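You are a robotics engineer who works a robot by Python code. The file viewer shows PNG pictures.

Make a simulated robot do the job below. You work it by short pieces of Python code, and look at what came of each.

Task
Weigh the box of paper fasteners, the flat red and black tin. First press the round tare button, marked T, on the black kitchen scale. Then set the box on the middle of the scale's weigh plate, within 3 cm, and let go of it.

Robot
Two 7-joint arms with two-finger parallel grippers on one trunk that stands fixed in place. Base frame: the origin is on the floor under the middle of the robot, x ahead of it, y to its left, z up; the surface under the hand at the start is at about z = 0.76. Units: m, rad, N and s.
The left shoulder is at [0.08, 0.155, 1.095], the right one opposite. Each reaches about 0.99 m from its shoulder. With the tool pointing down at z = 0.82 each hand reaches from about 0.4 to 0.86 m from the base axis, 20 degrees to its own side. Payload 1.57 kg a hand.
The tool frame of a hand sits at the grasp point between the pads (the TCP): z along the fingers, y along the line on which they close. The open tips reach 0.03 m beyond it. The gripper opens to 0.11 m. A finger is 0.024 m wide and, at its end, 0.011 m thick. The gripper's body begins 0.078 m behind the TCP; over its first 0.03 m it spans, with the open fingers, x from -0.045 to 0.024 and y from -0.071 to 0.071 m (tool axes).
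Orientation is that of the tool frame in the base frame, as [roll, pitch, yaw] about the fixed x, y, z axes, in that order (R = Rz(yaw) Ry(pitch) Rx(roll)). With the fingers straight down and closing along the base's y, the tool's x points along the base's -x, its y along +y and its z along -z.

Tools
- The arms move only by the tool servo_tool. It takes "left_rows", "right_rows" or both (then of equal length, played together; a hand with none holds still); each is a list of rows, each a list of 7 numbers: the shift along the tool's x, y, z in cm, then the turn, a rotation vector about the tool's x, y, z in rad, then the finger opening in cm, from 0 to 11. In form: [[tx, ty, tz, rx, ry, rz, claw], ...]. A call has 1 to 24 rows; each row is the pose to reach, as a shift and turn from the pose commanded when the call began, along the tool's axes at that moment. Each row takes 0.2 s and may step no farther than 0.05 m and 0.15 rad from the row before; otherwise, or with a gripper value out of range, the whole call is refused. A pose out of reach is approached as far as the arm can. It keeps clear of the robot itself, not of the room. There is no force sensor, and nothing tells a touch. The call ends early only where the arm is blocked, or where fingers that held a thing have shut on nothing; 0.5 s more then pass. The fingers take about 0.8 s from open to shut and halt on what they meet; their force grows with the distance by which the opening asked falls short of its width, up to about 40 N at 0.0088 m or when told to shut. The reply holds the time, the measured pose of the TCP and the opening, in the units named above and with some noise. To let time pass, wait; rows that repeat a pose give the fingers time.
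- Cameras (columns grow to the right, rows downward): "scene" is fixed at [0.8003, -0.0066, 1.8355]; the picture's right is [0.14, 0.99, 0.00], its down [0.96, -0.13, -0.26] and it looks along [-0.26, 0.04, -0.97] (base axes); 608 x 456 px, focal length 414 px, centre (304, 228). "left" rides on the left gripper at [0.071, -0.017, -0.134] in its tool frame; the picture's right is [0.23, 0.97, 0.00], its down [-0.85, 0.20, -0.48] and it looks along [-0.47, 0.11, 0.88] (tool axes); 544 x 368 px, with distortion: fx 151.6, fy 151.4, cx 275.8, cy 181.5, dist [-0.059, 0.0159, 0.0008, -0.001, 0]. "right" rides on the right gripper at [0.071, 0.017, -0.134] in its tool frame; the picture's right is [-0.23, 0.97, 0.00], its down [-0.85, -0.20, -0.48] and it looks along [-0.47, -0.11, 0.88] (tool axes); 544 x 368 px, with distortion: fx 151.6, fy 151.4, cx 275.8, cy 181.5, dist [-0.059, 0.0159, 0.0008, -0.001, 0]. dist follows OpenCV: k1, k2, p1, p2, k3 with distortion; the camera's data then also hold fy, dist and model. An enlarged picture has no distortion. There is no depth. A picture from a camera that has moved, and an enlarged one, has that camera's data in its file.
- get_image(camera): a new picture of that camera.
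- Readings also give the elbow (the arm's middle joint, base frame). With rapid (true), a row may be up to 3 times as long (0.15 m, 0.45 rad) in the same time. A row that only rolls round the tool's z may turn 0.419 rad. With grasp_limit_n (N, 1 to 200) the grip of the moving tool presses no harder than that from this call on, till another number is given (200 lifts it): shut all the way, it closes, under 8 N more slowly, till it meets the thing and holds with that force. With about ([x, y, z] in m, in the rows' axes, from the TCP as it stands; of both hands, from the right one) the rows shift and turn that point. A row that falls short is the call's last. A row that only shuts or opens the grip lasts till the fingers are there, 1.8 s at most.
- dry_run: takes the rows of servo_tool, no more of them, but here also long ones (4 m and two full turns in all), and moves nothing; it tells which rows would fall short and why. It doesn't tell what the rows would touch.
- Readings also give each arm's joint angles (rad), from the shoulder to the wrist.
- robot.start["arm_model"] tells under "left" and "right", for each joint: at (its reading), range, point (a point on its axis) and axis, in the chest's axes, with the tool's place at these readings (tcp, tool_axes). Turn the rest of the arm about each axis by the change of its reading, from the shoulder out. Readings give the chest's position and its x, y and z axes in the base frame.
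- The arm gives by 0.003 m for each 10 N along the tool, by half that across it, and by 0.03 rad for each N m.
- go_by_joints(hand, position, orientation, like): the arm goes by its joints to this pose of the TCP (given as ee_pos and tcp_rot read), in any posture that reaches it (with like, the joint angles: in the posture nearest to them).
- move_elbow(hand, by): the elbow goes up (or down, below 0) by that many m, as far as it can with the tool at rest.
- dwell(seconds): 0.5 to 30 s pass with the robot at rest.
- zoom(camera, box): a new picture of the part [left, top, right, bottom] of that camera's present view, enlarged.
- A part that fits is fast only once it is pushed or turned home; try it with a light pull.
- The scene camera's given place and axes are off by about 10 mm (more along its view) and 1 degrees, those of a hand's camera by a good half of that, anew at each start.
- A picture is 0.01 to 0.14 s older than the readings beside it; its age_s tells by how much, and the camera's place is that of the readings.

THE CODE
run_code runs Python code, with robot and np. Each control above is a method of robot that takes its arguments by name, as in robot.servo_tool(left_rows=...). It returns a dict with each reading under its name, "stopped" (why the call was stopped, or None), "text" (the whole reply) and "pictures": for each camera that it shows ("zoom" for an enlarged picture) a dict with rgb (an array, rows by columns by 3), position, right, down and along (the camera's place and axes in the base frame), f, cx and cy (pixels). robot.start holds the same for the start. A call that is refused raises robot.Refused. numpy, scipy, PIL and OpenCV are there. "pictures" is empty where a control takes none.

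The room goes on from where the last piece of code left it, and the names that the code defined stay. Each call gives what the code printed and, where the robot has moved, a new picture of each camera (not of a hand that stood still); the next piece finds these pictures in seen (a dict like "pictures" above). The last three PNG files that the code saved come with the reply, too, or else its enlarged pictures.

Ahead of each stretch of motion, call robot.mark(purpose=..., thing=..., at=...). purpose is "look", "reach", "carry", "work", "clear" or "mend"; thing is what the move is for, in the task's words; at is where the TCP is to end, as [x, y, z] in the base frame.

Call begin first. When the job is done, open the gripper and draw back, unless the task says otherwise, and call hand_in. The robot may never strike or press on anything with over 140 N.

Request:
begin()

```text
The code runs in /workdir/runs/start0.
t: 0.0
left_ee_pos: [0.5104, 0.2279, 1.1632]
left_tcp_rot: [-3.141, -0.003, -3.14]
left_grip_width: 0.11
left_joint angles: [0.005, 0.115, -0.049, 1.752, -0.162, 1.267, -0.007]
left_elbow: [0.1627, 0.2189, 1.4746]
right_ee_pos: [0.4942, -0.1405, 1.1769]
right_tcp_rot: [3.14, -0.001, 3.141]
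right_grip_width: 0.1102
right_joint angles: [-0.161, 0.086, 0.002, 1.789, -0.164, 1.293, 0.209]
right_elbow: [0.1487, -0.2065, 1.4749]
chest position: [0.083, -0.0001, 1.0956]
chest axes: [[1.0, 0.0, -0.0026], [0.0, 1.0, -0.0002], [0.0026, 0.0002, 1.0]]
at 0 s; pictures: scene, right, left
```

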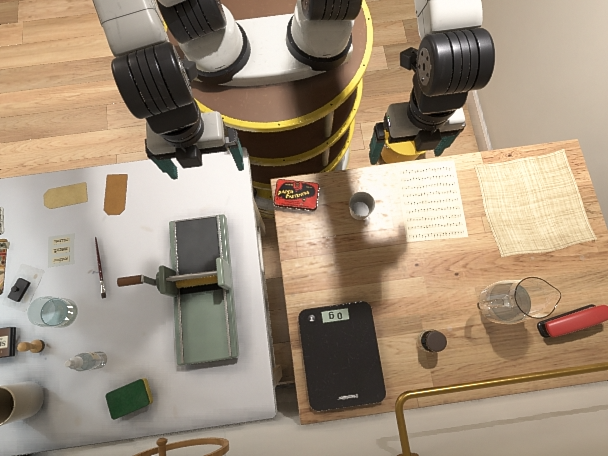

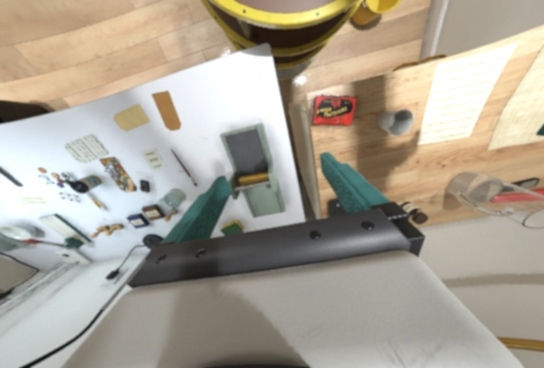

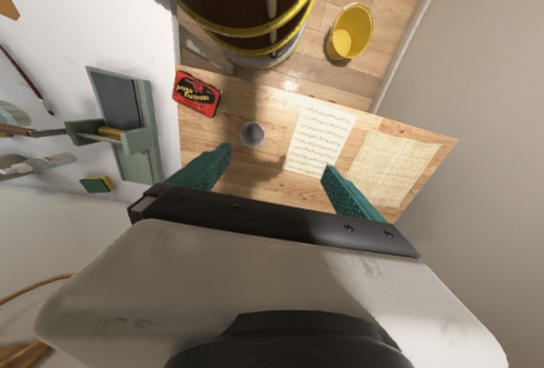

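```python
from PIL import Image
print(robot.start.keys())
for k,p in robot.start['pictures'].items():
    print(k,{a:b for a,b in p.items() if a!='rgb'})
print(robot.start['arm_model'])
z1=robot.zoom(camera='scene',box=[280,290,410,420])['pictures']['zoom']
z2=robot.zoom(camera='scene',box=[260,160,340,230])['pictures']['zoom']
z3=robot.zoom(camera='scene',box=[295,295,375,345])['pictures']['zoom']
for i,z in enumerate([z1,z2,z3]):
    Image.fromarray(z['rgb']).save(f'z{i+1}.png'); print({a:b for a,b in z.items() if a!='rgb'}, z['rgb'].shape)
```

```text
dict_keys(['stopped', 'text', 't', 'left_ee_pos', 'left_tcp_rot', 'left_grip_width', 'left_joint angles', 'left_elbow', 'right_ee_pos', 'right_tcp_rot', 'right_grip_width', 'right_joint angles', 'right_elbow', 'chest position', 'chest axes', 'pictures', 'arm_model'])
scene {'position': array([ 0.8003, -0.0066,  1.8355]), 'right': array([0.1369, 0.9906, 0.    ]), 'down': array([ 0.9563, -0.1321, -0.2608]), 'along': array([-0.2583,  0.0357, -0.9654]), 'f': 414.5, 'cx': 304.0, 'cy': 228.0, 'age_s': 0.026}
right {'position': array([ 0.4221, -0.1226,  1.3108]), 'right': array([0.2271, 0.9739, 0.    ]), 'down': array([ 0.8557, -0.1995,  0.4774]), 'along': array([ 0.4649, -0.1083, -0.8787]), 'f': 151.6, 'cx': 275.8, 'cy': 181.5, 'fy': 151.4, 'dist': array([-0.059 ,  0.0159,  0.0008, -0.001 ,  0.    ]), 'model': 'radial', 'age_s': 0.035}
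left {'position': array([0.4388, 0.2114, 1.2961]), 'right': array([-0.2281,  0.9736,  0.001 ]), 'down': array([0.8556, 0.2   , 0.4774]), 'along': array([ 0.4645,  0.1098, -0.8787]), 'f': 151.6, 'cx': 275.8, 'cy': 181.5, 'fy': 151.4, 'dist': array([-0.059 ,  0.0159,  0.0008, -0.001 ,  0.    ]), 'model': 'radial', 'age_s': 0.035}
{'left': {'at': [0.00559, 0.11572, -0.04922, 1.75283, -0.16144, 1.26659, -0.00663], 'range': [[-2.25147, 2.25147], [-1.46608, 2.05949], [-2.56563, 2.56563], [0.03491, 2.56563], [-2.86234, 2.86234], [-2.00713, 2.00713], [-3.00197, 3.00197]], 'point': [[-0.0025, 0.131, -0.1477], [-0.0029, 0.1548, 0.0004], [0.0104, 0.1735, 0.1158], [0.0796, 0.2185, 0.3804], [0.1972, 0.2254, 0.3838], [0.4231, 0.2269, 0.314], [0.4234, 0.227, 0.244]], 'axis': [[-0.0026, 0.1592, 0.9872], [-0.0052, 0.9872, -0.1592], [-0.1129, -0.1587, -0.9808], [-0.0541, 0.9867, -0.1535], [-0.9553, -0.0064, 0.2955], [-0.0067, 1.0, 0.0001], [-0.0042, -0.0001, 1.0]], 'slides': [False, False, False, False, False, False, False], 'tcp': [0.4241, 0.227, 0.071], 'tool_axes': [[-1.0, 0.0, -0.0042], [0.0, 1.0, 0.0001], [0.0042, 0.0001, -1.0]]}, 'right': {'at': [-0.16074, 0.08639, 0.00192, 1.78984, -0.16458, 1.29346, 0.20979], 'range': [[-2.25147, 2.25147], [-1.46608, 2.05949], [-2.56563, 2.56563], [0.03491, 2.56563], [-2.86234, 2.86234], [-2.00713, 2.00713], [-3.00197, 3.00197]], 'point': [[-0.0025, -0.1312, -0.1478], [-0.0029, -0.1552, 0.0003], [0.0068, -0.1723, 0.1163], [0.0674, -0.2055, 0.3848], [0.1836, -0.1872, 0.3914], [0.4063, -0.1398, 0.3276], [0.4066, -0.1398, 0.2576]], 'axis': [[0.0026, 0.1595, -0.9872], [-0.1604, 0.9745, 0.157], [0.0826, -0.1452, 0.9859], [-0.1623, 0.9742, 0.1571], [0.9418, 0.2004, -0.2697], [-0.2083, 0.9781, -0.0007], [0.0043, 0.0002, -1.0]], 'slides': [False, False, False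, False, False, False, False], 'tcp': [0.4073, -0.1397, 0.0846], 'tool_axes': [[-1.0, -0.0001, -0.0043], [-0.0001, 1.0, 0.0002], [0.0043, 0.0002, -1.0]]}}
{'position': array([ 0.8003, -0.0066,  1.8355]), 'right': array([0.1369, 0.9906, 0.    ]), 'down': array([ 0.9563, -0.1321, -0.2608]), 'along': array([-0.2583,  0.0357, -0.9654]), 'f': 1453.9, 'cx': 160.2, 'cy': -217.5, 'age_s': 0.026} (456, 608, 3)
{'position': array([ 0.8003, -0.0066,  1.8355]), 'right': array([0.1369, 0.9906, 0.    ]), 'down': array([ 0.9563, -0.1321, -0.2608]), 'along': array([-0.2583,  0.0357, -0.9654]), 'f': 2700.1, 'cx': 330.1, 'cy': 443.0, 'age_s': 0.026} (456, 608, 3)
{'position': array([ 0.8003, -0.0066,  1.8355]), 'right': array([0.1369, 0.9906, 0.    ]), 'down': array([ 0.9563, -0.1321, -0.2608]), 'along': array([-0.2583,  0.0357, -0.9654]), 'f': 3150.1, 'cx': 68.4, 'cy': -471.2, 'age_s': 0.026} (456, 608, 3)
at 0 s; pictures: z1.png, z2.png, z3.png
```

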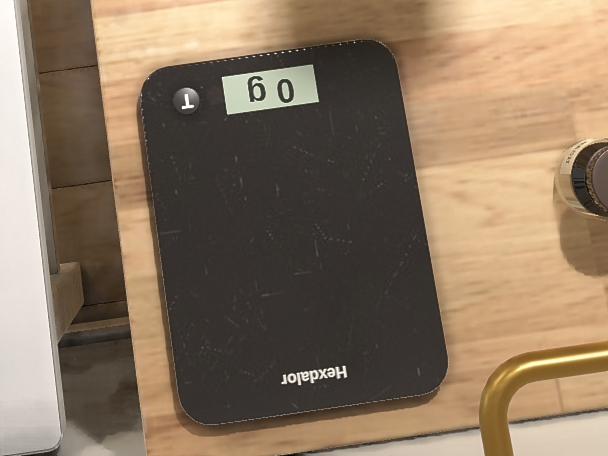

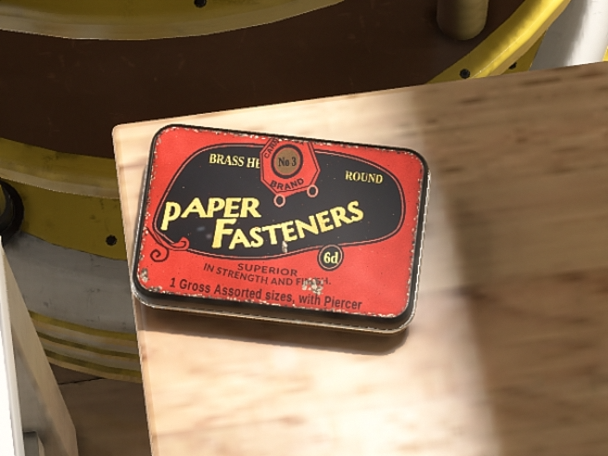

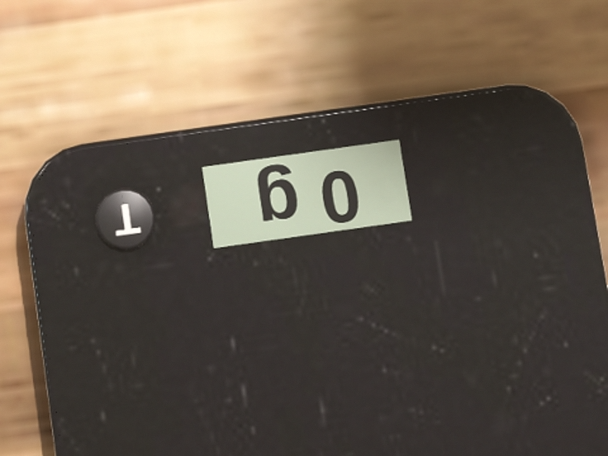

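```python
zr=robot.zoom(camera='right',box=[295,75,375,140])['pictures']['zoom']
zl=robot.zoom(camera='left',box=[160,55,240,130])['pictures']['zoom']
zr2=robot.zoom(camera='right',box=[280,60,440,230])['pictures']['zoom']
for i,z in enumerate([zr,zl,zr2]):
    Image.fromarray(z['rgb']).save(f'z{i+1}.png'); print({a:b for a,b in z.items() if a!='rgb'}, z['rgb'].shape)
def ray(p,u,v):
    d=p['right']*(u-p['cx'])/p['f']+p['down']*(v-p['cy'])/p.get('fy',p['f'])+p['along']
    return np.array(p['position']),d/np.linalg.norm(d)
def onz(p,u,v,z):
    o,d=ray(p,u,v); return o+d*(z-o[2])/d[2]
def tri(obs):
    A=np.zeros((3,3));b=np.zeros(3);rs=[]
    for p,u,v in obs:
        o,d=ray(p,u,v);M=np.eye(3)-np.outer(d,d);A+=M;b+=M@o;rs.append((o,M))
    x=np.linalg.solve(A,b);return x,[np.linalg.norm(M@(x-o)) for o,M in rs]
for z in (0.76,0.78):
    print('btn',onz(z3,125,220,z))
    print('scale',[onz(z1,u,v,z).round(4) for u,v in [(138,72),(394,35),(453,393),(184,430)]])
    print('tin',[onz(z2,u,v,z).round(4) for u,v in [(152,124),(432,148),(414,322),(130,293)]])
```

```text
{'position': array([ 0.4221, -0.1226,  1.3108]), 'right': array([0.2271, 0.9739, 0.    ]), 'down': array([ 0.8557, -0.1995,  0.4774]), 'along': array([ 0.4649, -0.1083, -0.8787]), 'f': 802.2, 'cx': -54.9, 'cy': 592.2, 'age_s': 0.035} (371, 544, 3)
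{'position': array([0.4388, 0.2114, 1.2961]), 'right': array([-0.2281,  0.9736,  0.001 ]), 'down': array([0.8556, 0.2   , 0.4774]), 'along': array([ 0.4645,  0.1098, -0.8787]), 'f': 689.2, 'cx': 631.1, 'cy': 608.1, 'age_s': 0.035} (371, 544, 3)
{'position': array([ 0.4221, -0.1226,  1.3108]), 'right': array([0.2271, 0.9739, 0.    ]), 'down': array([ 0.8557, -0.1995,  0.4774]), 'along': array([ 0.4649, -0.1083, -0.8787]), 'f': 311.7, 'cx': 88.1, 'cy': 265.9, 'age_s': 0.035} (371, 544, 3)
btn [0.75191385 0.01918065 0.76      ]
scale [array([ 0.7263, -0.0127,  0.76  ]), array([0.7256, 0.1765, 0.76  ]), array([0.9712, 0.1732, 0.76  ]), array([ 0.9692, -0.0135,  0.76  ])]
tin [array([ 0.3626, -0.0227,  0.76  ]), array([0.3898, 0.0939, 0.76  ]), array([0.4655, 0.075 , 0.76  ]), array([ 0.4366, -0.041 ,  0.76  ])]
btn [0.75281364 0.01870123 0.78      ]
scale [array([ 0.7277, -0.0125,  0.78  ]), array([0.727 , 0.1731, 0.78  ]), array([0.968 , 0.1699, 0.78  ]), array([ 0.966 , -0.0133,  0.78  ])]
tin [array([ 0.3708, -0.0224,  0.78  ]), array([0.3974, 0.092 , 0.78  ]), array([0.4717, 0.0735, 0.78  ]), array([ 0.4434, -0.0403,  0.78  ])]
at 0 s; pictures: z1.png, z2.png, z3.png
```

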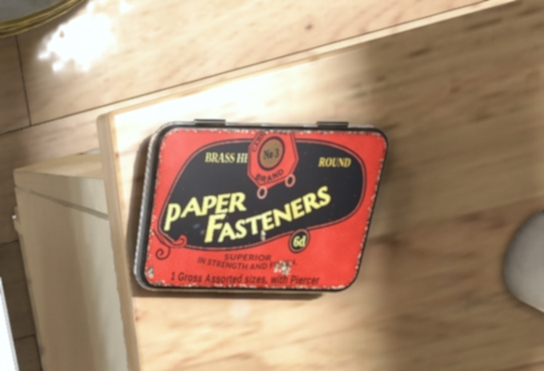

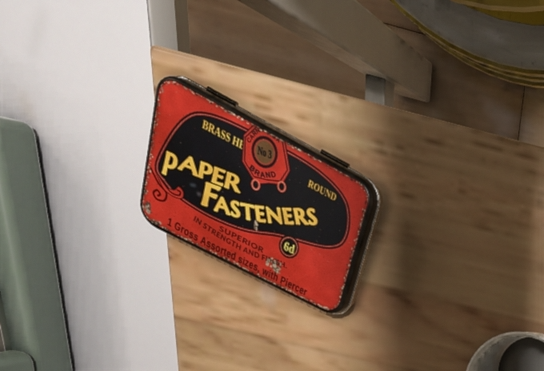

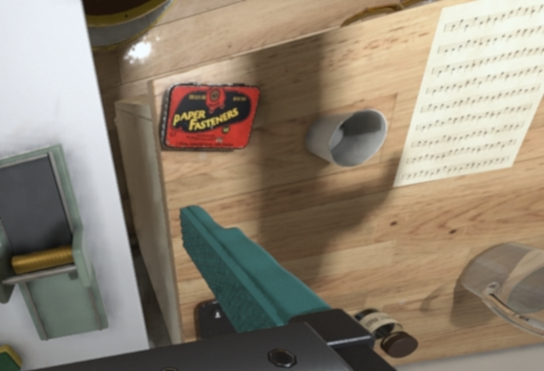

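```python
for name,a,b,c in [('6d',(331,258),(299,241),(289,246)),('no3',(287,161),(272,153),(264,150)),('ringL',(279,200),(262,193),(255,184)),('ringR',(312,191),(291,181),(282,186))]:
    print(name,'RL',tri([(zr,*b),(zl,*c)]),'\n   all',tri([(z2,*a),(zr,*b),(zl,*c)]), onz(z2,*a,0.785))
zb=robot.zoom(camera='right',box=[320,190,360,220])['pictures']['zoom']
Image.fromarray(zb['rgb']).save('z1.png')
zc=robot.zoom(camera='scene',box=[250,130,500,440])['pictures']['zoom']
Image.fromarray(zc['rgb']).save('z2.png')
zd=robot.zoom(camera='left',box=[160,55,370,200])['pictures']['zoom']
Image.fromarray(zd['rgb']).save('z3.png')
```

```text
6d RL (array([0.49085111, 0.03705637, 0.88620516]), [np.float64(0.005533226720932061), np.float64(0.005533226720932165)]) 
   all (array([0.48640448, 0.0374962 , 0.89670527]), [np.float64(0.006541814332498184), np.float64(0.0093597842523835), np.float64(0.004860239204728367)]) [0.44133878 0.04338015 0.785     ]
no3 RL (array([0.44993467, 0.02561986, 0.88692594]), [np.float64(0.005240210709653004), np.float64(0.005240210709652956)]) 
   all (array([0.44652135, 0.02634605, 0.8963616 ]), [np.float64(0.00653197569010521), np.float64(0.008987313795118693), np.float64(0.004182912656448883)]) [0.39678751 0.03111772 0.785     ]
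ringL RL (array([0.46583946, 0.02052686, 0.88628392]), [np.float64(0.005221969525781043), np.float64(0.005221969525781068)]) 
   all (array([0.46183354, 0.0213892 , 0.89674067]), [np.float64(0.006903296026790986), np.float64(0.009256805800126252), np.float64(0.0045003993580581565)]) [0.4133537  0.02556561 0.785     ]
ringR RL (array([0.46368205, 0.03396628, 0.88653515]), [np.float64(0.005308927805329196), np.float64(0.0053089278053292215)]) 
   all (array([0.45981591, 0.03432567, 0.89659532]), [np.float64(0.006744998971947294), np.float64(0.00913659109443828), np.float64(0.004588676730621639)]) [0.41130576 0.0396017  0.785     ]
at 0 s; pictures: z1.png, z2.png, z3.png
```

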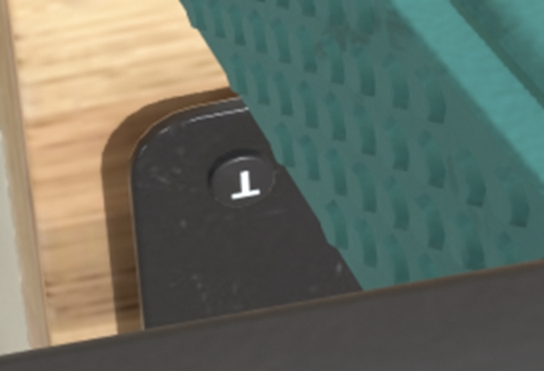

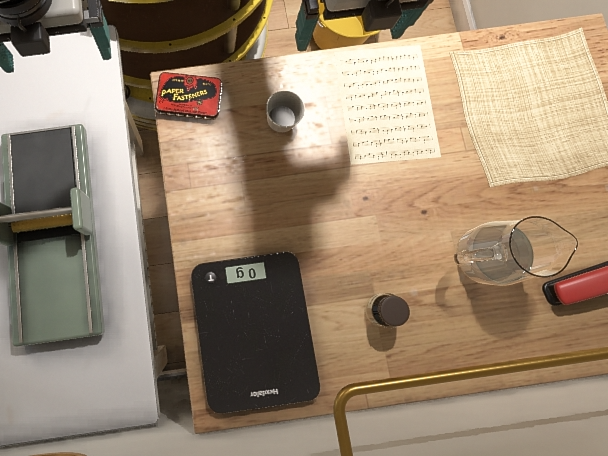

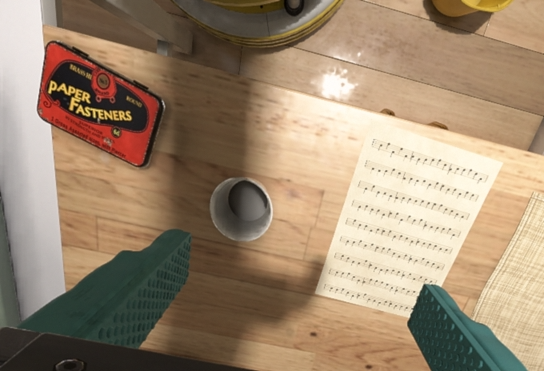

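```python
print('T',tri([(z3,127,220),(zb,245,184)]))
print('sheet',tri([(zc,346,164),(zd,316,294),(zr2,394,186)]), tri([(zd,316,294),(zr2,394,186)]))
ze=robot.zoom(camera='right',box=[380,150,544,368])['pictures']['zoom']
Image.fromarray(ze['rgb']).save('z1.png')
zf=robot.zoom(camera='scene',box=[250,280,608,456])['pictures']['zoom']
Image.fromarray(zf['rgb']).save('z2.png')
Image.fromarray(robot.start['pictures']['left']['rgb']).resize((1088,736),Image.LANCZOS).save('z3.png')
```

```text
T (array([0.76053183, 0.01164172, 0.91729445]), [np.float64(0.00457034874034263), np.float64(0.004570348740342538)])
sheet (array([0.61420148, 0.26369576, 0.88271909]), [np.float64(0.007903558101011092), np.float64(0.01012836978546817), np.float64(0.008334746466932899)]) (array([0.62421648, 0.2757645 , 0.86526158]), [np.float64(0.005782086143161089), np.float64(0.005782086143160846)])
at 0 s; pictures: z1.png, z2.png, z3.png
```

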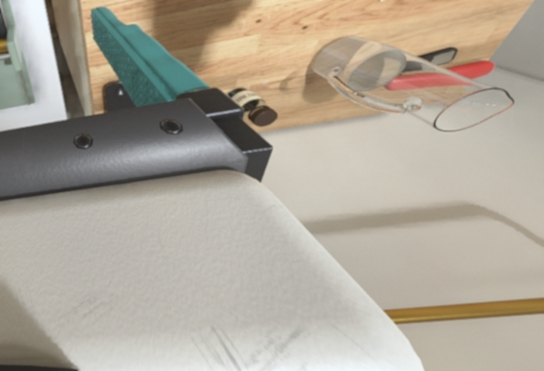

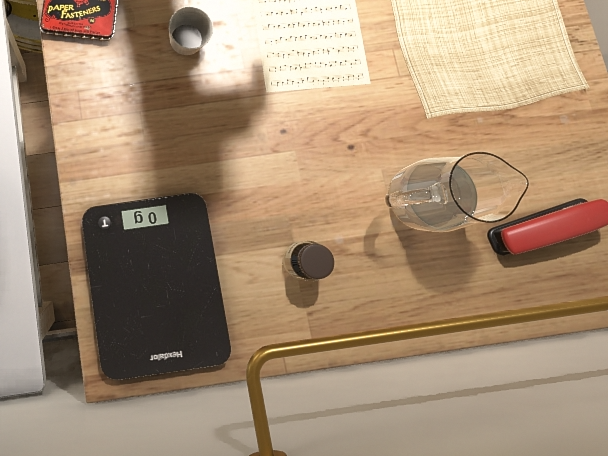

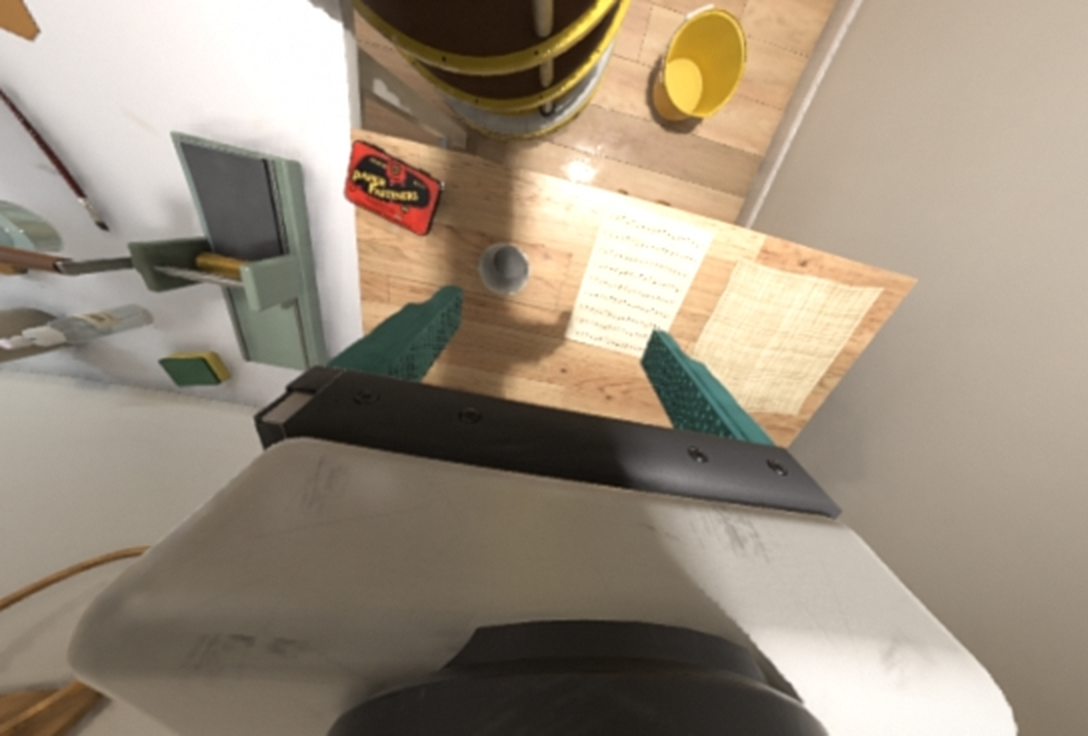

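```python
o,d1=ray(ze,390,316);_,d2=ray(ze,540,306);n=np.cross(d1,d2)
for uv in [(275,351),(400,332),(600,302)]:
    os_,ds=ray(zf,*uv);t=n@(o-os_)/(n@ds);print('rail',os_+t*ds)
print('table back',onz(zf,87,402,0.87),onz(zf,600,330,0.87))
for z in (0.89,0.9):
    print('scale',[onz(z1,u,v,z).round(4) for u,v in [(138,72),(394,35),(453,393),(184,430)]])
    print('tin',[onz(z2,u,v,z).round(4) for u,v in [(152,124),(432,148),(414,322),(130,293)]])
print('tinR',[onz(zr,u,v,0.886).round(4) for u,v in [(157,122),(394,126),(356,293),(136,290)]])
print('tinL',[onz(zl,u,v,0.886).round(4) for u,v in [(160,68),(380,181),(342,322),(136,214)]])
print('cup',tri([(zc,285,109),(zd,241,209),(zr2,359,137)]))
print('jar',tri([(zf,315,261),(ze,263,117)]))
print('jug',tri([(zf,528,181),(ze,514,100)]))
help(robot.dry_run); help(robot.servo_tool)
```

```text
rail [0.8942362  0.13406453 1.21021531]
rail [0.89388512 0.2403417  1.21081387]
rail [0.89363456 0.41285301 1.2117166 ]
table back [ 0.97184583 -0.03625658  0.87      ] [0.97793123 0.63151731 0.87      ]
scale [array([ 0.7353, -0.0119,  0.89  ]), array([0.7346, 0.1544, 0.89  ]), array([0.9506, 0.1515, 0.89  ]), array([ 0.9488, -0.0126,  0.89  ])]
tin [array([ 0.4155, -0.0208,  0.89  ]), array([0.4394, 0.0817, 0.89  ]), array([0.506 , 0.0652, 0.89  ]), array([ 0.4806, -0.0368,  0.89  ])]
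scale [array([ 0.736 , -0.0119,  0.9   ]), array([0.7353, 0.1527, 0.9   ]), array([0.949 , 0.1498, 0.9   ]), array([ 0.9472, -0.0126,  0.9   ])]
tin [array([ 0.4196, -0.0206,  0.9   ]), array([0.4432, 0.0808, 0.9   ]), array([0.5091, 0.0644, 0.9   ]), array([ 0.4839, -0.0365,  0.9   ])]
tinR [array([ 0.4307, -0.0251,  0.886 ]), array([0.4569, 0.0804, 0.886 ]), array([0.5274, 0.0643, 0.886 ]), array([ 0.501 , -0.0429,  0.886 ])]
tinL [array([ 0.4224, -0.0217,  0.886 ]), array([0.4449, 0.0827, 0.886 ]), array([0.5168, 0.0661, 0.886 ]), array([ 0.4883, -0.0391,  0.886 ])]
cup (array([0.5241059 , 0.16893919, 0.93075083]), [np.float64(0.004514430469283718), np.float64(0.0054175970525484575), np.float64(0.007106252514724368)])
jar (array([0.84088055, 0.25488355, 0.96289739]), [np.float64(0.003112792405987279), np.float64(0.003112792405987389)])
jug (array([0.7835717 , 0.48531489, 1.04809667]), [np.float64(0.0004123015786348442), np.float64(0.00041230157863492747)])
Help on function call in module __main__:

call(**given)

Help on function call in module __main__:

call(**given)
at 0 s; pictures: none, as the robot has not moved
```

```python
from scipy.spatial.transform import Rotation as Rot, Slerp
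R0=np.diag([-1.,1,-1])
def ori(yaw,tilt):
    return Rot.from_euler('z',yaw,degrees=True).as_matrix()@Rot.from_euler('y',-tilt,degrees=True).as_matrix()@R0
print(ori(0,20))
cmd={'p':np.array(robot.start['right_ee_pos']),'R':Rot.from_euler('xyz',robot.start['right_tcp_rot']).as_matrix(),'g':11.0}
def row(p,R,g):
    return list(cmd['R'].T@(np.array(p)-cmd['p'])*100)+list(Rot.from_matrix(cmd['R'].T@R).as_rotvec())+[float(g)]
way=[([0.73,0.005,1.0],ori(15,20),0),([0.75,0.01,0.925],ori(15,20),0),([0.73,0.005,1.0],ori(15,20),0),([0.47,0.0,0.99],ori(76.5,20),10),([0.47,0.01,0.90],ori(76.5,20),10),([0.5,0.02,1.0],ori(70,20),10),([0.84,0.065,0.98],ori(0,20),10),([0.84,0.065,0.925],ori(0,20),10)]
r=robot.dry_run(right_rows=[row(*w) for w in way]);print(r['text'])
views=[]
def snap(box,name=None):
    r=robot.zoom(camera='right',box=box);p=r['pictures']['zoom']
    if name: Image.fromarray(p['rgb']).save(name)
    return p,r
f1,r=snap([195,160,255,205],'z1.png');print(r['text'])
f2,_=snap([305,140,365,185],'z2.png')
V0=[snap(b)[0] for b in ([295,75,375,140],[320,190,360,220],[360,90,450,160],[400,50,520,160],[385,190,445,235],[430,155,544,240])]
```

```text
[[-0.93969262  0.          0.34202014]
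 [ 0.          1.          0.        ]
 [-0.34202014  0.         -0.93969262]]
every row is in reach
8.10 times; it has an f, cx and cy of its own
at 0 s; pictures: scene, z1.png, z2.png
```

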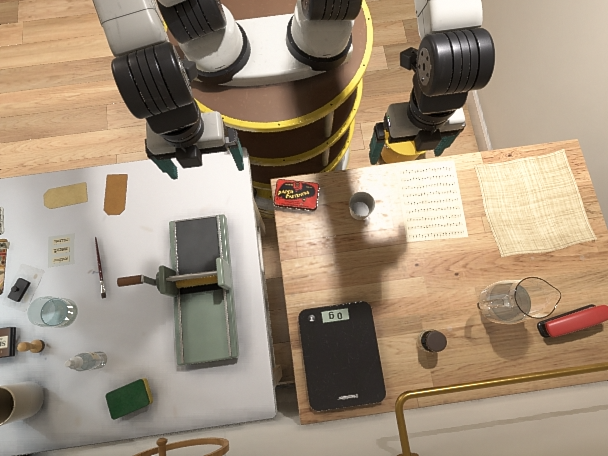

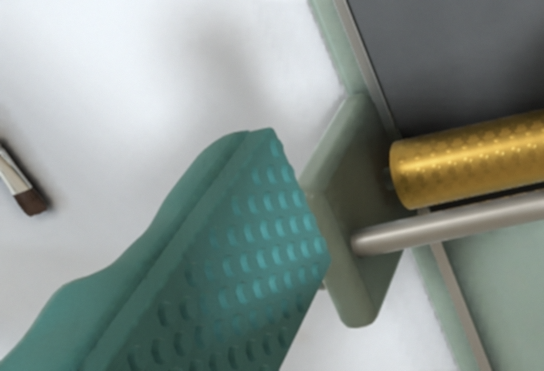

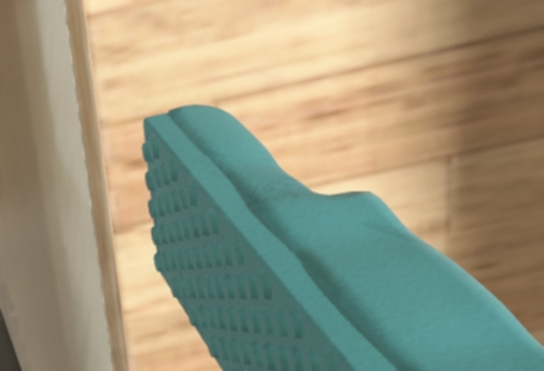

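```python
def ray_tool(p,u,v,P,R):
    o,d=ray(p,u,v);return R.T@(o-P),R.T@d
for p,uv,y in [(f1,(272,128),-0.056),(f1,(329,262),-0.055),(f2,(145,118),0.056),(f2,(156,266),0.055)]:
    o,d=ray_tool(p,*uv,cmd['p'],cmd['R']);print(o.round(4),(o+d*(y-o[1])/d[1]).round(4),(o+d*(0.03-o[2])/d[2]).round(4))
```

```text
[ 0.0722  0.0181 -0.1338] [ 0.0114 -0.056   0.0201] [ 0.0075 -0.0608  0.03  ]
[ 0.0722  0.0181 -0.1338] [-0.0098 -0.055   0.0175] [-0.0166 -0.061   0.03  ]
[ 0.0722  0.0181 -0.1338] [0.0058 0.056  0.0376] [0.0087 0.0543 0.03  ]
[ 0.0722  0.0181 -0.1338] [-0.0171  0.055   0.0351] [-0.0144  0.0539  0.03  ]
at 0 s; pictures: none, as the robot has not moved
```

```python
from scipy.interpolate import CubicSpline, PchipInterpolator
def plan(wps,vstep=0.042,rstep=0.125,nmin=2,gfun=None):
    P=np.array([cmd['p']]+[w[0] for w in wps],float);Rs=Rot.from_matrix([cmd['R']]+[w[1] for w in wps]);G=[cmd['g']]+[w[2] for w in wps]
    seg=[max(np.linalg.norm(P[i+1]-P[i])/vstep,(Rs[i].inv()*Rs[i+1]).magnitude()/rstep,1e-3) for i in range(len(wps))]
    s=np.r_[0,np.cumsum(seg)];sp=PchipInterpolator(s,P);sl=Slerp(s,Rs)
    for n in range(max(nmin,int(np.ceil(s[-1]))),25):
        w=np.minimum(1,np.minimum(np.arange(n)+1,n-np.arange(n))/2.5);u=np.minimum(np.cumsum(w)/w.sum()*s[-1],s[-1])
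        pp=np.vstack([P[0],sp(u)]);rr=sl(np.r_[0,u])
        if np.linalg.norm(np.diff(pp,axis=0),axis=1).max()<=vstep*1.15 and (rr[:-1].inv()*rr[1:]).magnitude().max()<=rstep*1.15:
            return [row(pp[i+1],rr[i+1].as_matrix(),np.interp(u[i],s,G)) for i in range(n)],pp
    raise Exception('too long')
def go(wps,extra={},**k):
    global last
    rows,pp=plan(wps,**k)
    last=robot.servo_tool(right_rows=rows,**extra)
    cmd.update(p=np.array(wps[-1][0],float),R=wps[-1][1],g=wps[-1][2])
    print(len(rows),'rows\n',last['text']);return last
def meas(r=None):
    r=r or last
    return np.array(r['right_ee_pos']),Rot.from_euler('xyz',r['right_tcp_rot']).as_matrix()
pose0=meas(robot.start)
tgt=[0.74,0.008,0.995]
robot.mark(purpose='reach',thing='tare button',at=tgt)
go([(tgt,ori(15,20),0)])
pose1=meas()
```

```text
9 rows
 t: 2.9
left_ee_pos: [0.5105, 0.2284, 1.1628]
left_tcp_rot: [-3.141, -0.003, -3.14]
left_grip_width: 0.11
left_joint angles: [0.005, 0.113, -0.049, 1.754, -0.161, 1.267, -0.007]
left_elbow: [0.1644, 0.2179, 1.4725]
right_ee_pos: [0.7404, 0.0082, 0.9971]
right_tcp_rot: [-3.141, 0.349, -2.882]
right_grip_width: 0.0001
right_joint angles: [-0.241, 0.719, 0.047, 1.443, -0.286, 0.686, 0.178]
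right_elbow: [0.3593, -0.1269, 1.3725]
right joints allow a turn about the tool's z of: [3.665, -3.665]
chest position: [0.083, 0.0012, 1.0942]
chest axes: [[1.0, 0.0, -0.0033], [0.0, 1.0, -0.0005], [0.0033, 0.0005, 1.0]]
at 3 s; pictures: scene, right
```

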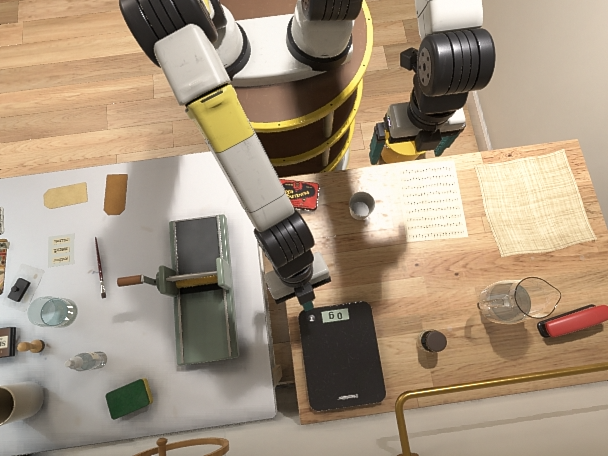

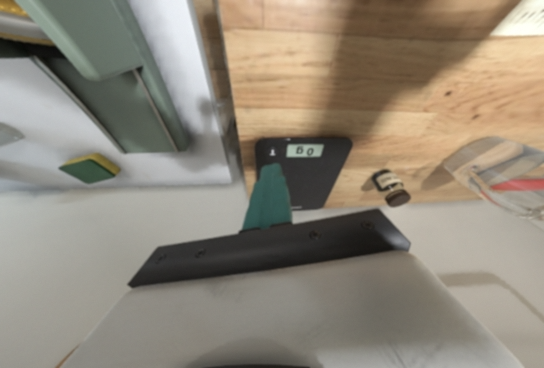

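```python
a1,_=snap([245,130,335,190],'z1.png')
a2,_=snap([220,110,420,225],'z2.png')
a3=robot.zoom(camera='scene',box=[275,280,355,340])['pictures']['zoom'];Image.fromarray(a3['rgb']).save('z3.png')
V1=[snap(b)[0] for b in ([200,0,400,135],[380,0,544,135],[360,160,430,215],[430,120,544,230],[0,0,240,190])]
```

```text
at 3 s; pictures: z1.png, z2.png, z3.png
```

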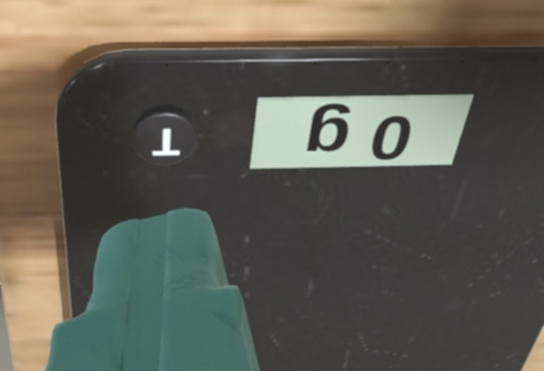

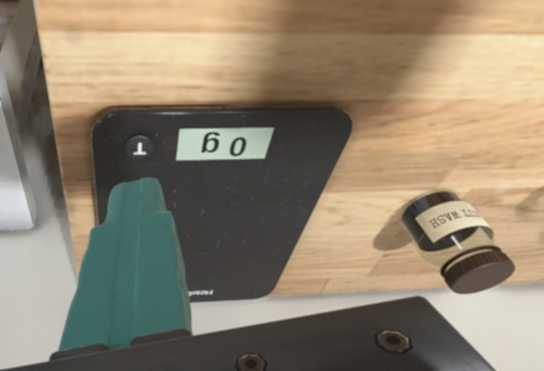

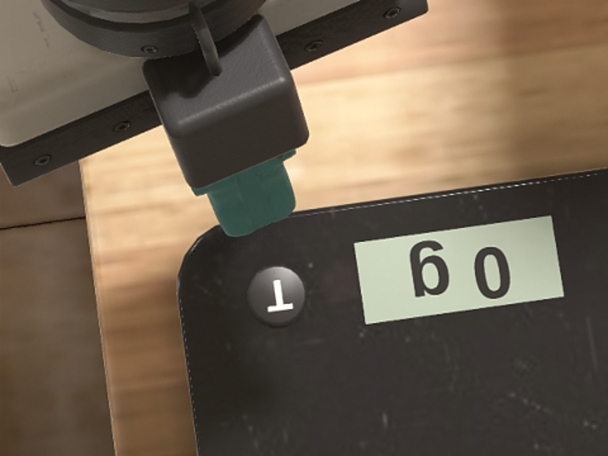

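```python
import cv2
S=[robot.zoom(camera='scene',box=[x,y,x+160,y+120])['pictures']['zoom'] for x in (260,380,448) for y in (130,220,310)]
rl=[robot.zoom(camera='left',box=b) for b in ([160,55,280,150],[260,80,380,190],[340,100,470,220])]
L0=[r['pictures']['zoom'] for r in rl]
def proj(p,X):
    d=X-p['position'];z=d@p['along'];return p['cx']+p['f']*(d@p['right'])/z,p['cy']+p['f']*(d@p['down'])/z
res=0.0007;xs=np.arange(0.40,1.0,res);ys=np.arange(-0.07,0.7,res)
def rect(ps,z):
    X=np.stack(list(np.meshgrid(xs,ys,indexing='ij'))+[np.full((len(xs),len(ys)),z)],-1)
    out=np.zeros(X.shape,np.uint8)
    for p in sorted(ps,key=lambda p:p['f']):
        u,v=proj(p,X);h,w=p['rgb'].shape[:2]
        im=cv2.remap(p['rgb'],(u-.5).astype('f4'),(v-.5).astype('f4'),cv2.INTER_LINEAR)
        m=(u>2)&(u<w-2)&(v>2)&(v<h-2)&((X-p['position'])@p['along']>0);out[m]=im[m]
    return out
ims=[rect(S+[zc],0.875),rect(V0+[zr2,ze],0.868),rect(V1+[a1,a2],0.868),rect(L0,0.868)]
Image.fromarray(np.vstack([np.hstack(ims[:2]),np.hstack(ims[2:])])).resize((1650,1287)).save('z1.png')
print(tri([(zb,245,194),(a1,166,153)]),tri([(a3,280,309),(a1,166,153)]))
for uv in [(152,216),(115,224),(200,210)]:
    o,d=ray_tool(a1,*uv,*pose1);print(o.round(4),(o+d*(0.03-o[2])/d[2]).round(4))
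```

```text
(array([0.77565666, 0.01137212, 0.90465131]), [np.float64(0.0004954938453827242), np.float64(0.000495493845382807)]) (array([0.76301195, 0.01293372, 0.92003582]), [np.float64(0.0027507242752872396), np.float64(0.0027507242752872313)])
[ 0.0729  0.0166 -0.1335] [ 0.0094 -0.0047  0.03  ]
[ 0.0729  0.0166 -0.1335] [ 0.0094 -0.0122  0.03  ]
[ 0.0729  0.0166 -0.1335] [0.0085 0.0046 0.03  ]
at 3 s; pictures: z1.png
```

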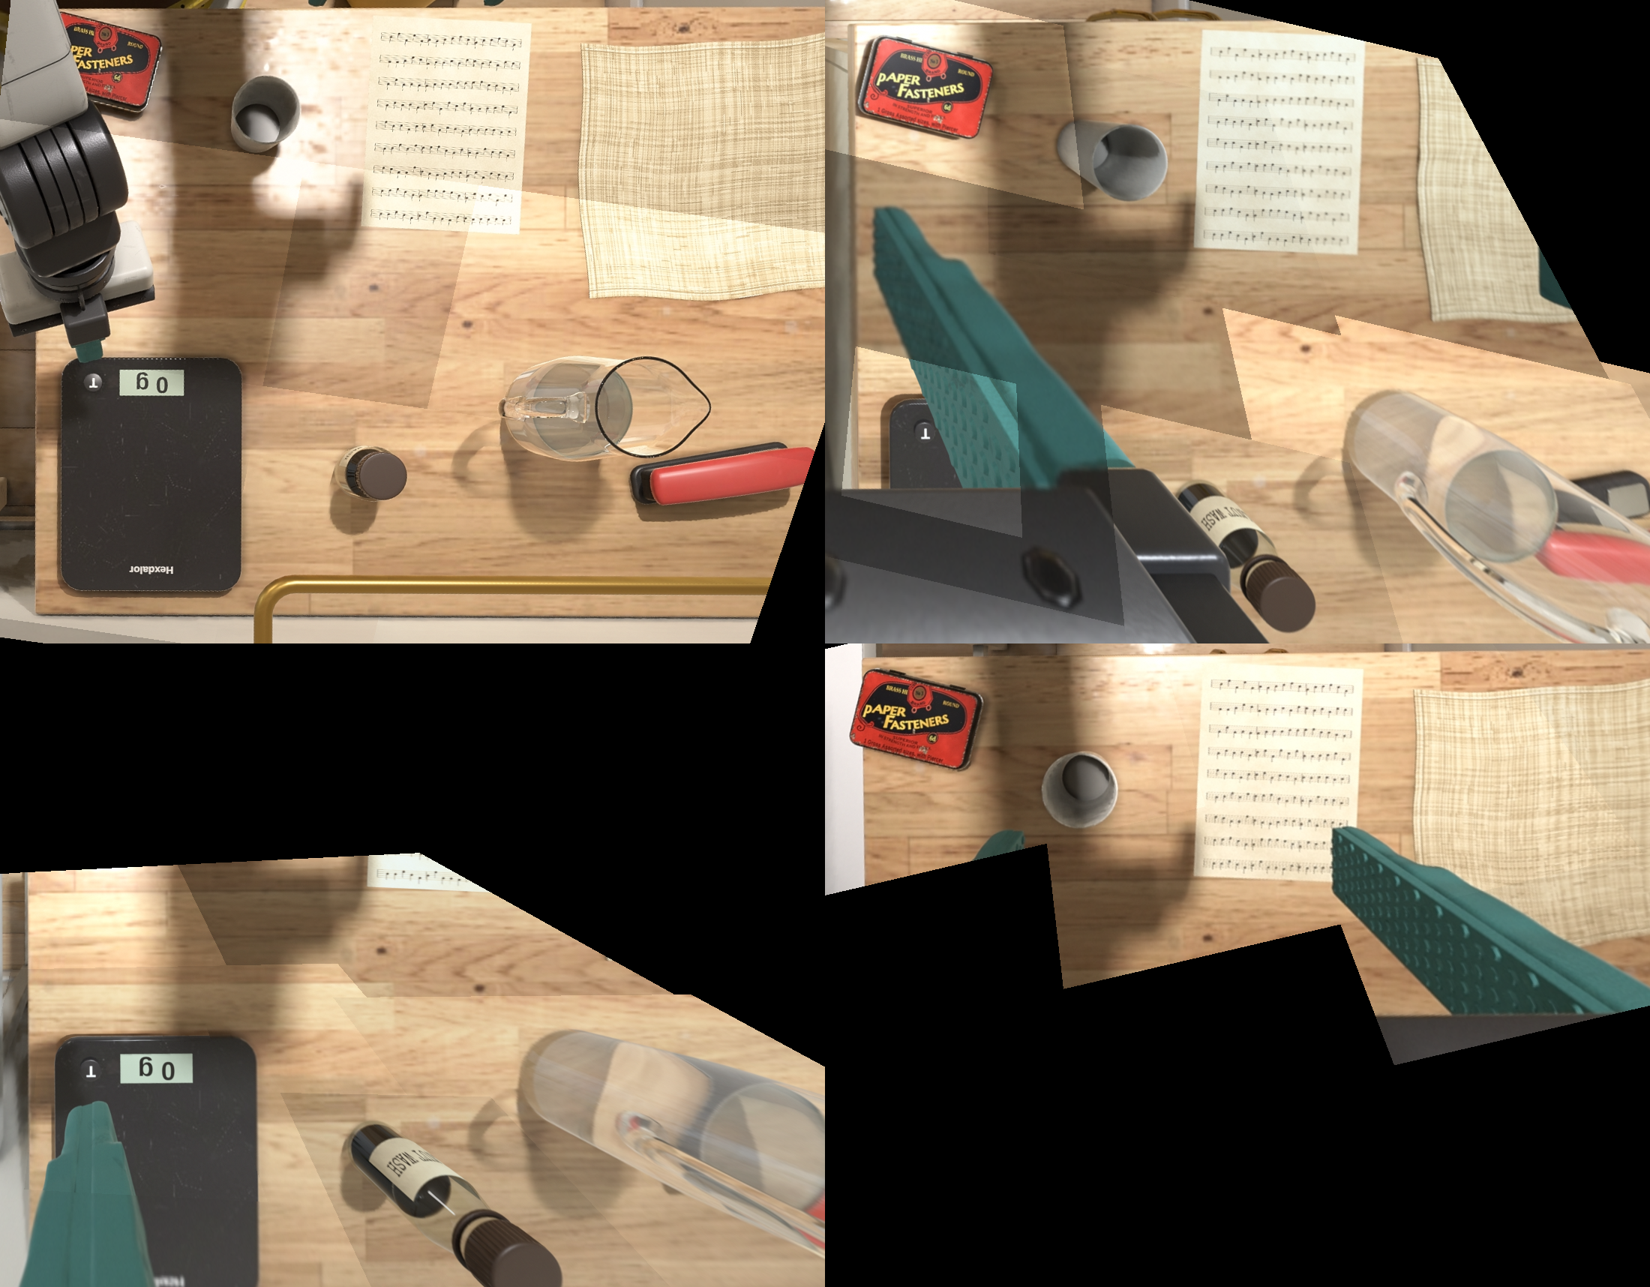

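```python
from scipy.optimize import least_squares
# view: name -> (camera, picture with nominal pose)
VW={'S':('S',z3),'R0':('R',zb),'R1':('R',a1),'L0':('L',zl),'L1':('L',L0[0])}
def nrm(p,u,v): return np.array([(u-p['cx'])/p['f'],(v-p['cy'])/p['f']])
def nX(p,X): return nrm(p,*proj(p,np.array(X)))
def hp(im):
    g=np.log(cv2.cvtColor(im,cv2.COLOR_RGB2GRAY).astype('f4')+10);return cv2.GaussianBlur(g,(0,0),1.2)-cv2.GaussianBlur(g,(0,0),6)
H=[hp(i) for i in ims]
def match(A,B,i,j,h=22,s=45,off=(0,0)):
    if min(i,j)<h or i+h>=A.shape[0] or j+h>=A.shape[1]: return
    T=A[i-h:i+h+1,j-h:j+h+1];i0=max(0,i+off[0]-h-s);j0=max(0,j+off[1]-h-s);W=B[i0:i+off[0]+h+s+1,j0:j+off[1]+h+s+1]
    if W.shape[0]<=T.shape[0]+2 or W.shape[1]<=T.shape[1]+2: return
    c=cv2.matchTemplate(W,T,cv2.TM_CCOEFF_NORMED);a,b=np.unravel_index(c.argmax(),c.shape)
    if c[a,b]<0.65 or a in(0,c.shape[0]-1) or b in (0,c.shape[1]-1): return
    c2=c.copy();c2[max(0,a-5):a+6,max(0,b-5):b+6]=0
    if c2.max()>c[a,b]-0.06: return
    sub=lambda l,m,r:0.5*(l-r)/(l-2*m+r)
    return i0+a+h+sub(*c[a-1:a+2,b]),j0+b+h+sub(*c[a,b-1:b+2])
mask=np.full(H[0].shape,255,np.uint8);k=1100/825
for x0,y0,x1,y1 in [(0,0,185,370),(210,55,320,175),(0,335,265,643),(310,425,430,555),(440,335,825,540),(0,555,825,643),(560,20,825,320),(0,0,825,25)]:
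    mask[int(y0*k):int(y1*k),int(x0*k):int(x1*k)]=0
pts=cv2.goodFeaturesToTrack(H[0],400,0.0005,18,mask=mask,blockSize=9)[:,0].astype(int)
table=[]
for j,i in pts:
    ob={'S':nX(z3,[xs[i],ys[j],0.875])}
    for nm,B in zip(['R0','R1','L1'],H[1:]):
        m=match(H[0],B,i,j,s=20,off=(22,6))
        if m: ob[nm]=nX(VW[nm][1],[xs[0]+m[0]*res,ys[0]+m[1]*res,0.868])
    if len(ob)>1: table.append(ob)
print(len(table),{n:sum(n in o for o in table) for n in VW})
free={'Tj':{'S':nrm(a3,280,309),'R0':nrm(zb,245,194),'R1':nrm(a1,166,153)},'Te':{'S':nrm(a3,277,280),'R0':nrm(zb,245,171),'R1':nrm(a1,167,129)}}
for i,(a,b) in enumerate(zip([(354,242),(552,216),(564,297),(366,324)],[(258,98),(473,94),(453,164),(250,169)])): free[f'd{i}']={'S':nrm(a3,*a),'R1':nrm(a1,*b)}
for name,a,b,c in [('6d',(331,258),(299,241),(289,246)),('no3',(287,161),(272,153),(264,150)),('ringL',(279,200),(262,193),(255,184)),('ringR',(312,191),(291,181),(282,186))]:
    free[name]={'S':nrm(z2,*a),'R0':nrm(zr,*b),'L0':nrm(zl,*c)}
# finger points: view, pose, normalised, (sign of x, y)
fing=[('R0',pose0,nrm(f1,272,128),(1,-0.056)),('R0',pose0,nrm(f1,327,262),(-1,-0.056)),('R0',pose0,nrm(f2,145,118),(1,0.056)),('R0',pose0,nrm(f2,158,266),(-1,0.056)),('R1',pose1,nrm(a1,152,216),(1,0))]
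def axes(p):
    M=np.stack([p['right'],p['down'],p['along']],1);u,_,vt=np.linalg.svd(M);return u@vt
def BA(verbose=True):
    names=list(VW);ci={'S':0,'R':6,'L':12};A0={n:axes(VW[n][1]) for n in names}
    def cams(x):
        C={}
        for k,n in enumerate(names):
            e=x[ci[VW[n][0]]:][:6]+x[21+6*k:][:6];A=A0[n]
            C[n]=(VW[n][1]['position']+A@e[:3],A@Rot.from_rotvec(e[3:]).as_matrix())
        return C
    def pt(C,ob,z=None):
        A=np.zeros((3,3));b=np.zeros(3)
        for n,uv in ob.items():
            o,R=C[n];d=R@np.r_[uv,1];d/=np.linalg.norm(d);w=(d[2]/(0.88-o[2])/sg(n))**2;M=(np.eye(3)-np.outer(d,d))*w;A+=M;b+=M@o
        if z is None: return np.linalg.solve(A,b)
        return np.r_[np.linalg.solve(A[:2,:2],b[:2]-A[:2,2]*z),z]
    sg=lambda n:0.0006 if n=='S' else 0.0015
    def rp(C,n,X,uv):
        o,R=C[n];q=R.T@(X-o);return (q[:2]/q[2]-uv)/sg(n)
    def f(x):
        C=cams(x);r=[x[0:3]/[.008,.008,.015],x[3:6]/.014,x[6:9]/.004,x[9:12]/.008,x[12:15]/.004,x[15:18]/.008,[(x[19]-.011)/.002,(x[20]-.029)/.0015],x[21:]/np.tile([.0006]*3+[.0015]*3,len(names))]
        for ob in table:
            X=pt(C,ob,x[18]);r+=[rp(C,n,X,uv)*.6 for n,uv in ob.items()]
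        for ob in free.values():
            X=pt(C,ob);r+=[rp(C,n,X,uv) for n,uv in ob.items()]
        for n,(P,R),uv,(s,y) in fing: r.append(rp(C,n,P+R@[s*x[19],y,x[20]],uv)*.3)
        return np.concatenate(r)
    x0=np.zeros(21+6*len(names));x0[18:21]=[.87,.011,.029]
    s=least_squares(f,x0,loss='soft_l1',x_scale=0.003,max_nfev=40);x=s.x;C=cams(x)
    sd=np.sqrt(np.diag(np.linalg.inv(s.jac.T@s.jac)))
    out={k:pt(C,ob) for k,ob in free.items()}
    if verbose:
        print('cost',s.cost,len(s.fun));print(x[:18].reshape(3,6).round(4),x[18:21].round(4));print('sd',sd[:21].round(4))
        for k,X in out.items():
            if not k.startswith('_'): print(k,X.round(4),np.concatenate([rp(C,n,X,uv) for n,uv in free[k].items()]).round(1))
        print('fing',s.fun[-2*len(fing):].round(1))
    return x,C,out
x,C,PT=BA()
```

```text
267 {'S': 267, 'R0': 206, 'R1': 108, 'L0': 0, 'L1': 135}
cost 137.39605032919025 1544
[[ 0.0115 -0.0003 -0.0239 -0.0153 -0.011  -0.0027]
 [ 0.003  -0.0025  0.0025  0.0056 -0.0016  0.0036]
 [-0.0035  0.0066 -0.0004 -0.0044 -0.0046  0.0048]] [0.87   0.0116 0.0293]
sd [0.0045 0.0035 0.0029 0.0039 0.0048 0.003  0.0006 0.001  0.0016 0.0018
 0.0022 0.0026 0.002  0.0023 0.0017 0.0045 0.0038 0.0033 0.0022 0.0005
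 0.0014]
Tj [0.7815 0.0158 0.8907] [ 0.1 -0.1 -0.2  0.  -0.   0. ]
Te [0.773  0.0159 0.8912] [-0.1 -0.  -0.2  0.2  0.2 -0. ]
d0 [0.7649 0.0404 0.8891] [-0.2  0.1  0.2 -0. ]
d1 [0.7652 0.1009 0.8878] [-0.4  0.3  0.4 -0.1]
d2 [0.7891 0.1011 0.8883] [ 0.4 -0.2 -0.3  0.1]
d3 [0.7893 0.0406 0.8887] [-0.2  0.1  0.1 -0. ]
6d [0.4925 0.0362 0.8925] [-0.3 -0.1  0.2 -0.   0.3  0.3]
no3 [0.4521 0.0249 0.8933] [-0.1 -0.2 -0.1  0.   0.2  0.5]
ringL [0.4676 0.0199 0.8933] [-0.   0.3  0.2 -0.1 -0.2 -0.4]
ringR [0.4656 0.0329 0.8931] [ 0.3  0.1 -0.2 -0.2 -0.4 -0.2]
fing [-0.5 -0.5  0.1 -0.7 -0.2  0.2  0.2  0.7  0.9  0.5]
at 3 s; pictures: none, as the robot has not moved
```

```python
btn=np.array([0.7772,0.0156,0.891]);Rb=ori(15,20);tip=np.array([0.010,0,0.0295])
tgt=btn+[0,0,0.014]-Rb@tip;print(tgt)
robot.mark(purpose='reach',thing='tare button',at=list(tgt))
go([(tgt,Rb,0)],vstep=0.03)
pose2=meas()
b1,_=snap([230,130,390,220],'z1.png')
b2=robot.zoom(camera='scene',box=[275,280,355,340])['pictures']['zoom'];Image.fromarray(b2['rgb']).save('z2.png')
b3,_=snap([245,150,305,195],'z3.png')
```

```text
[0.77653093 0.01542072 0.93614113]
4 rows
 t: 4.1
left_ee_pos: [0.5104, 0.2284, 1.1628]
left_tcp_rot: [-3.141, -0.003, -3.14]
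left_grip_width: 0.11
left_joint angles: [0.005, 0.113, -0.049, 1.756, -0.162, 1.267, -0.007]
left_elbow: [0.1602, 0.2209, 1.4739]
right_ee_pos: [0.7749, 0.0155, 0.9365]
right_tcp_rot: [-3.141, 0.345, -2.882]
right_grip_width: 0.0001
right_joint angles: [-0.23, 0.881, 0.04, 1.314, -0.288, 0.653, 0.168]
right_elbow: [0.3978, -0.114, 1.3238]
right joints allow a turn about the tool's z of: [3.665, -3.665]
chest position: [0.0832, 0.0013, 1.0942]
chest axes: [[1.0, 0.0, -0.0035], [0.0, 1.0, -0.0005], [0.0035, 0.0005, 1.0]]
at 4 s; pictures: scene, right, z1.png, z2.png, z3.png
```

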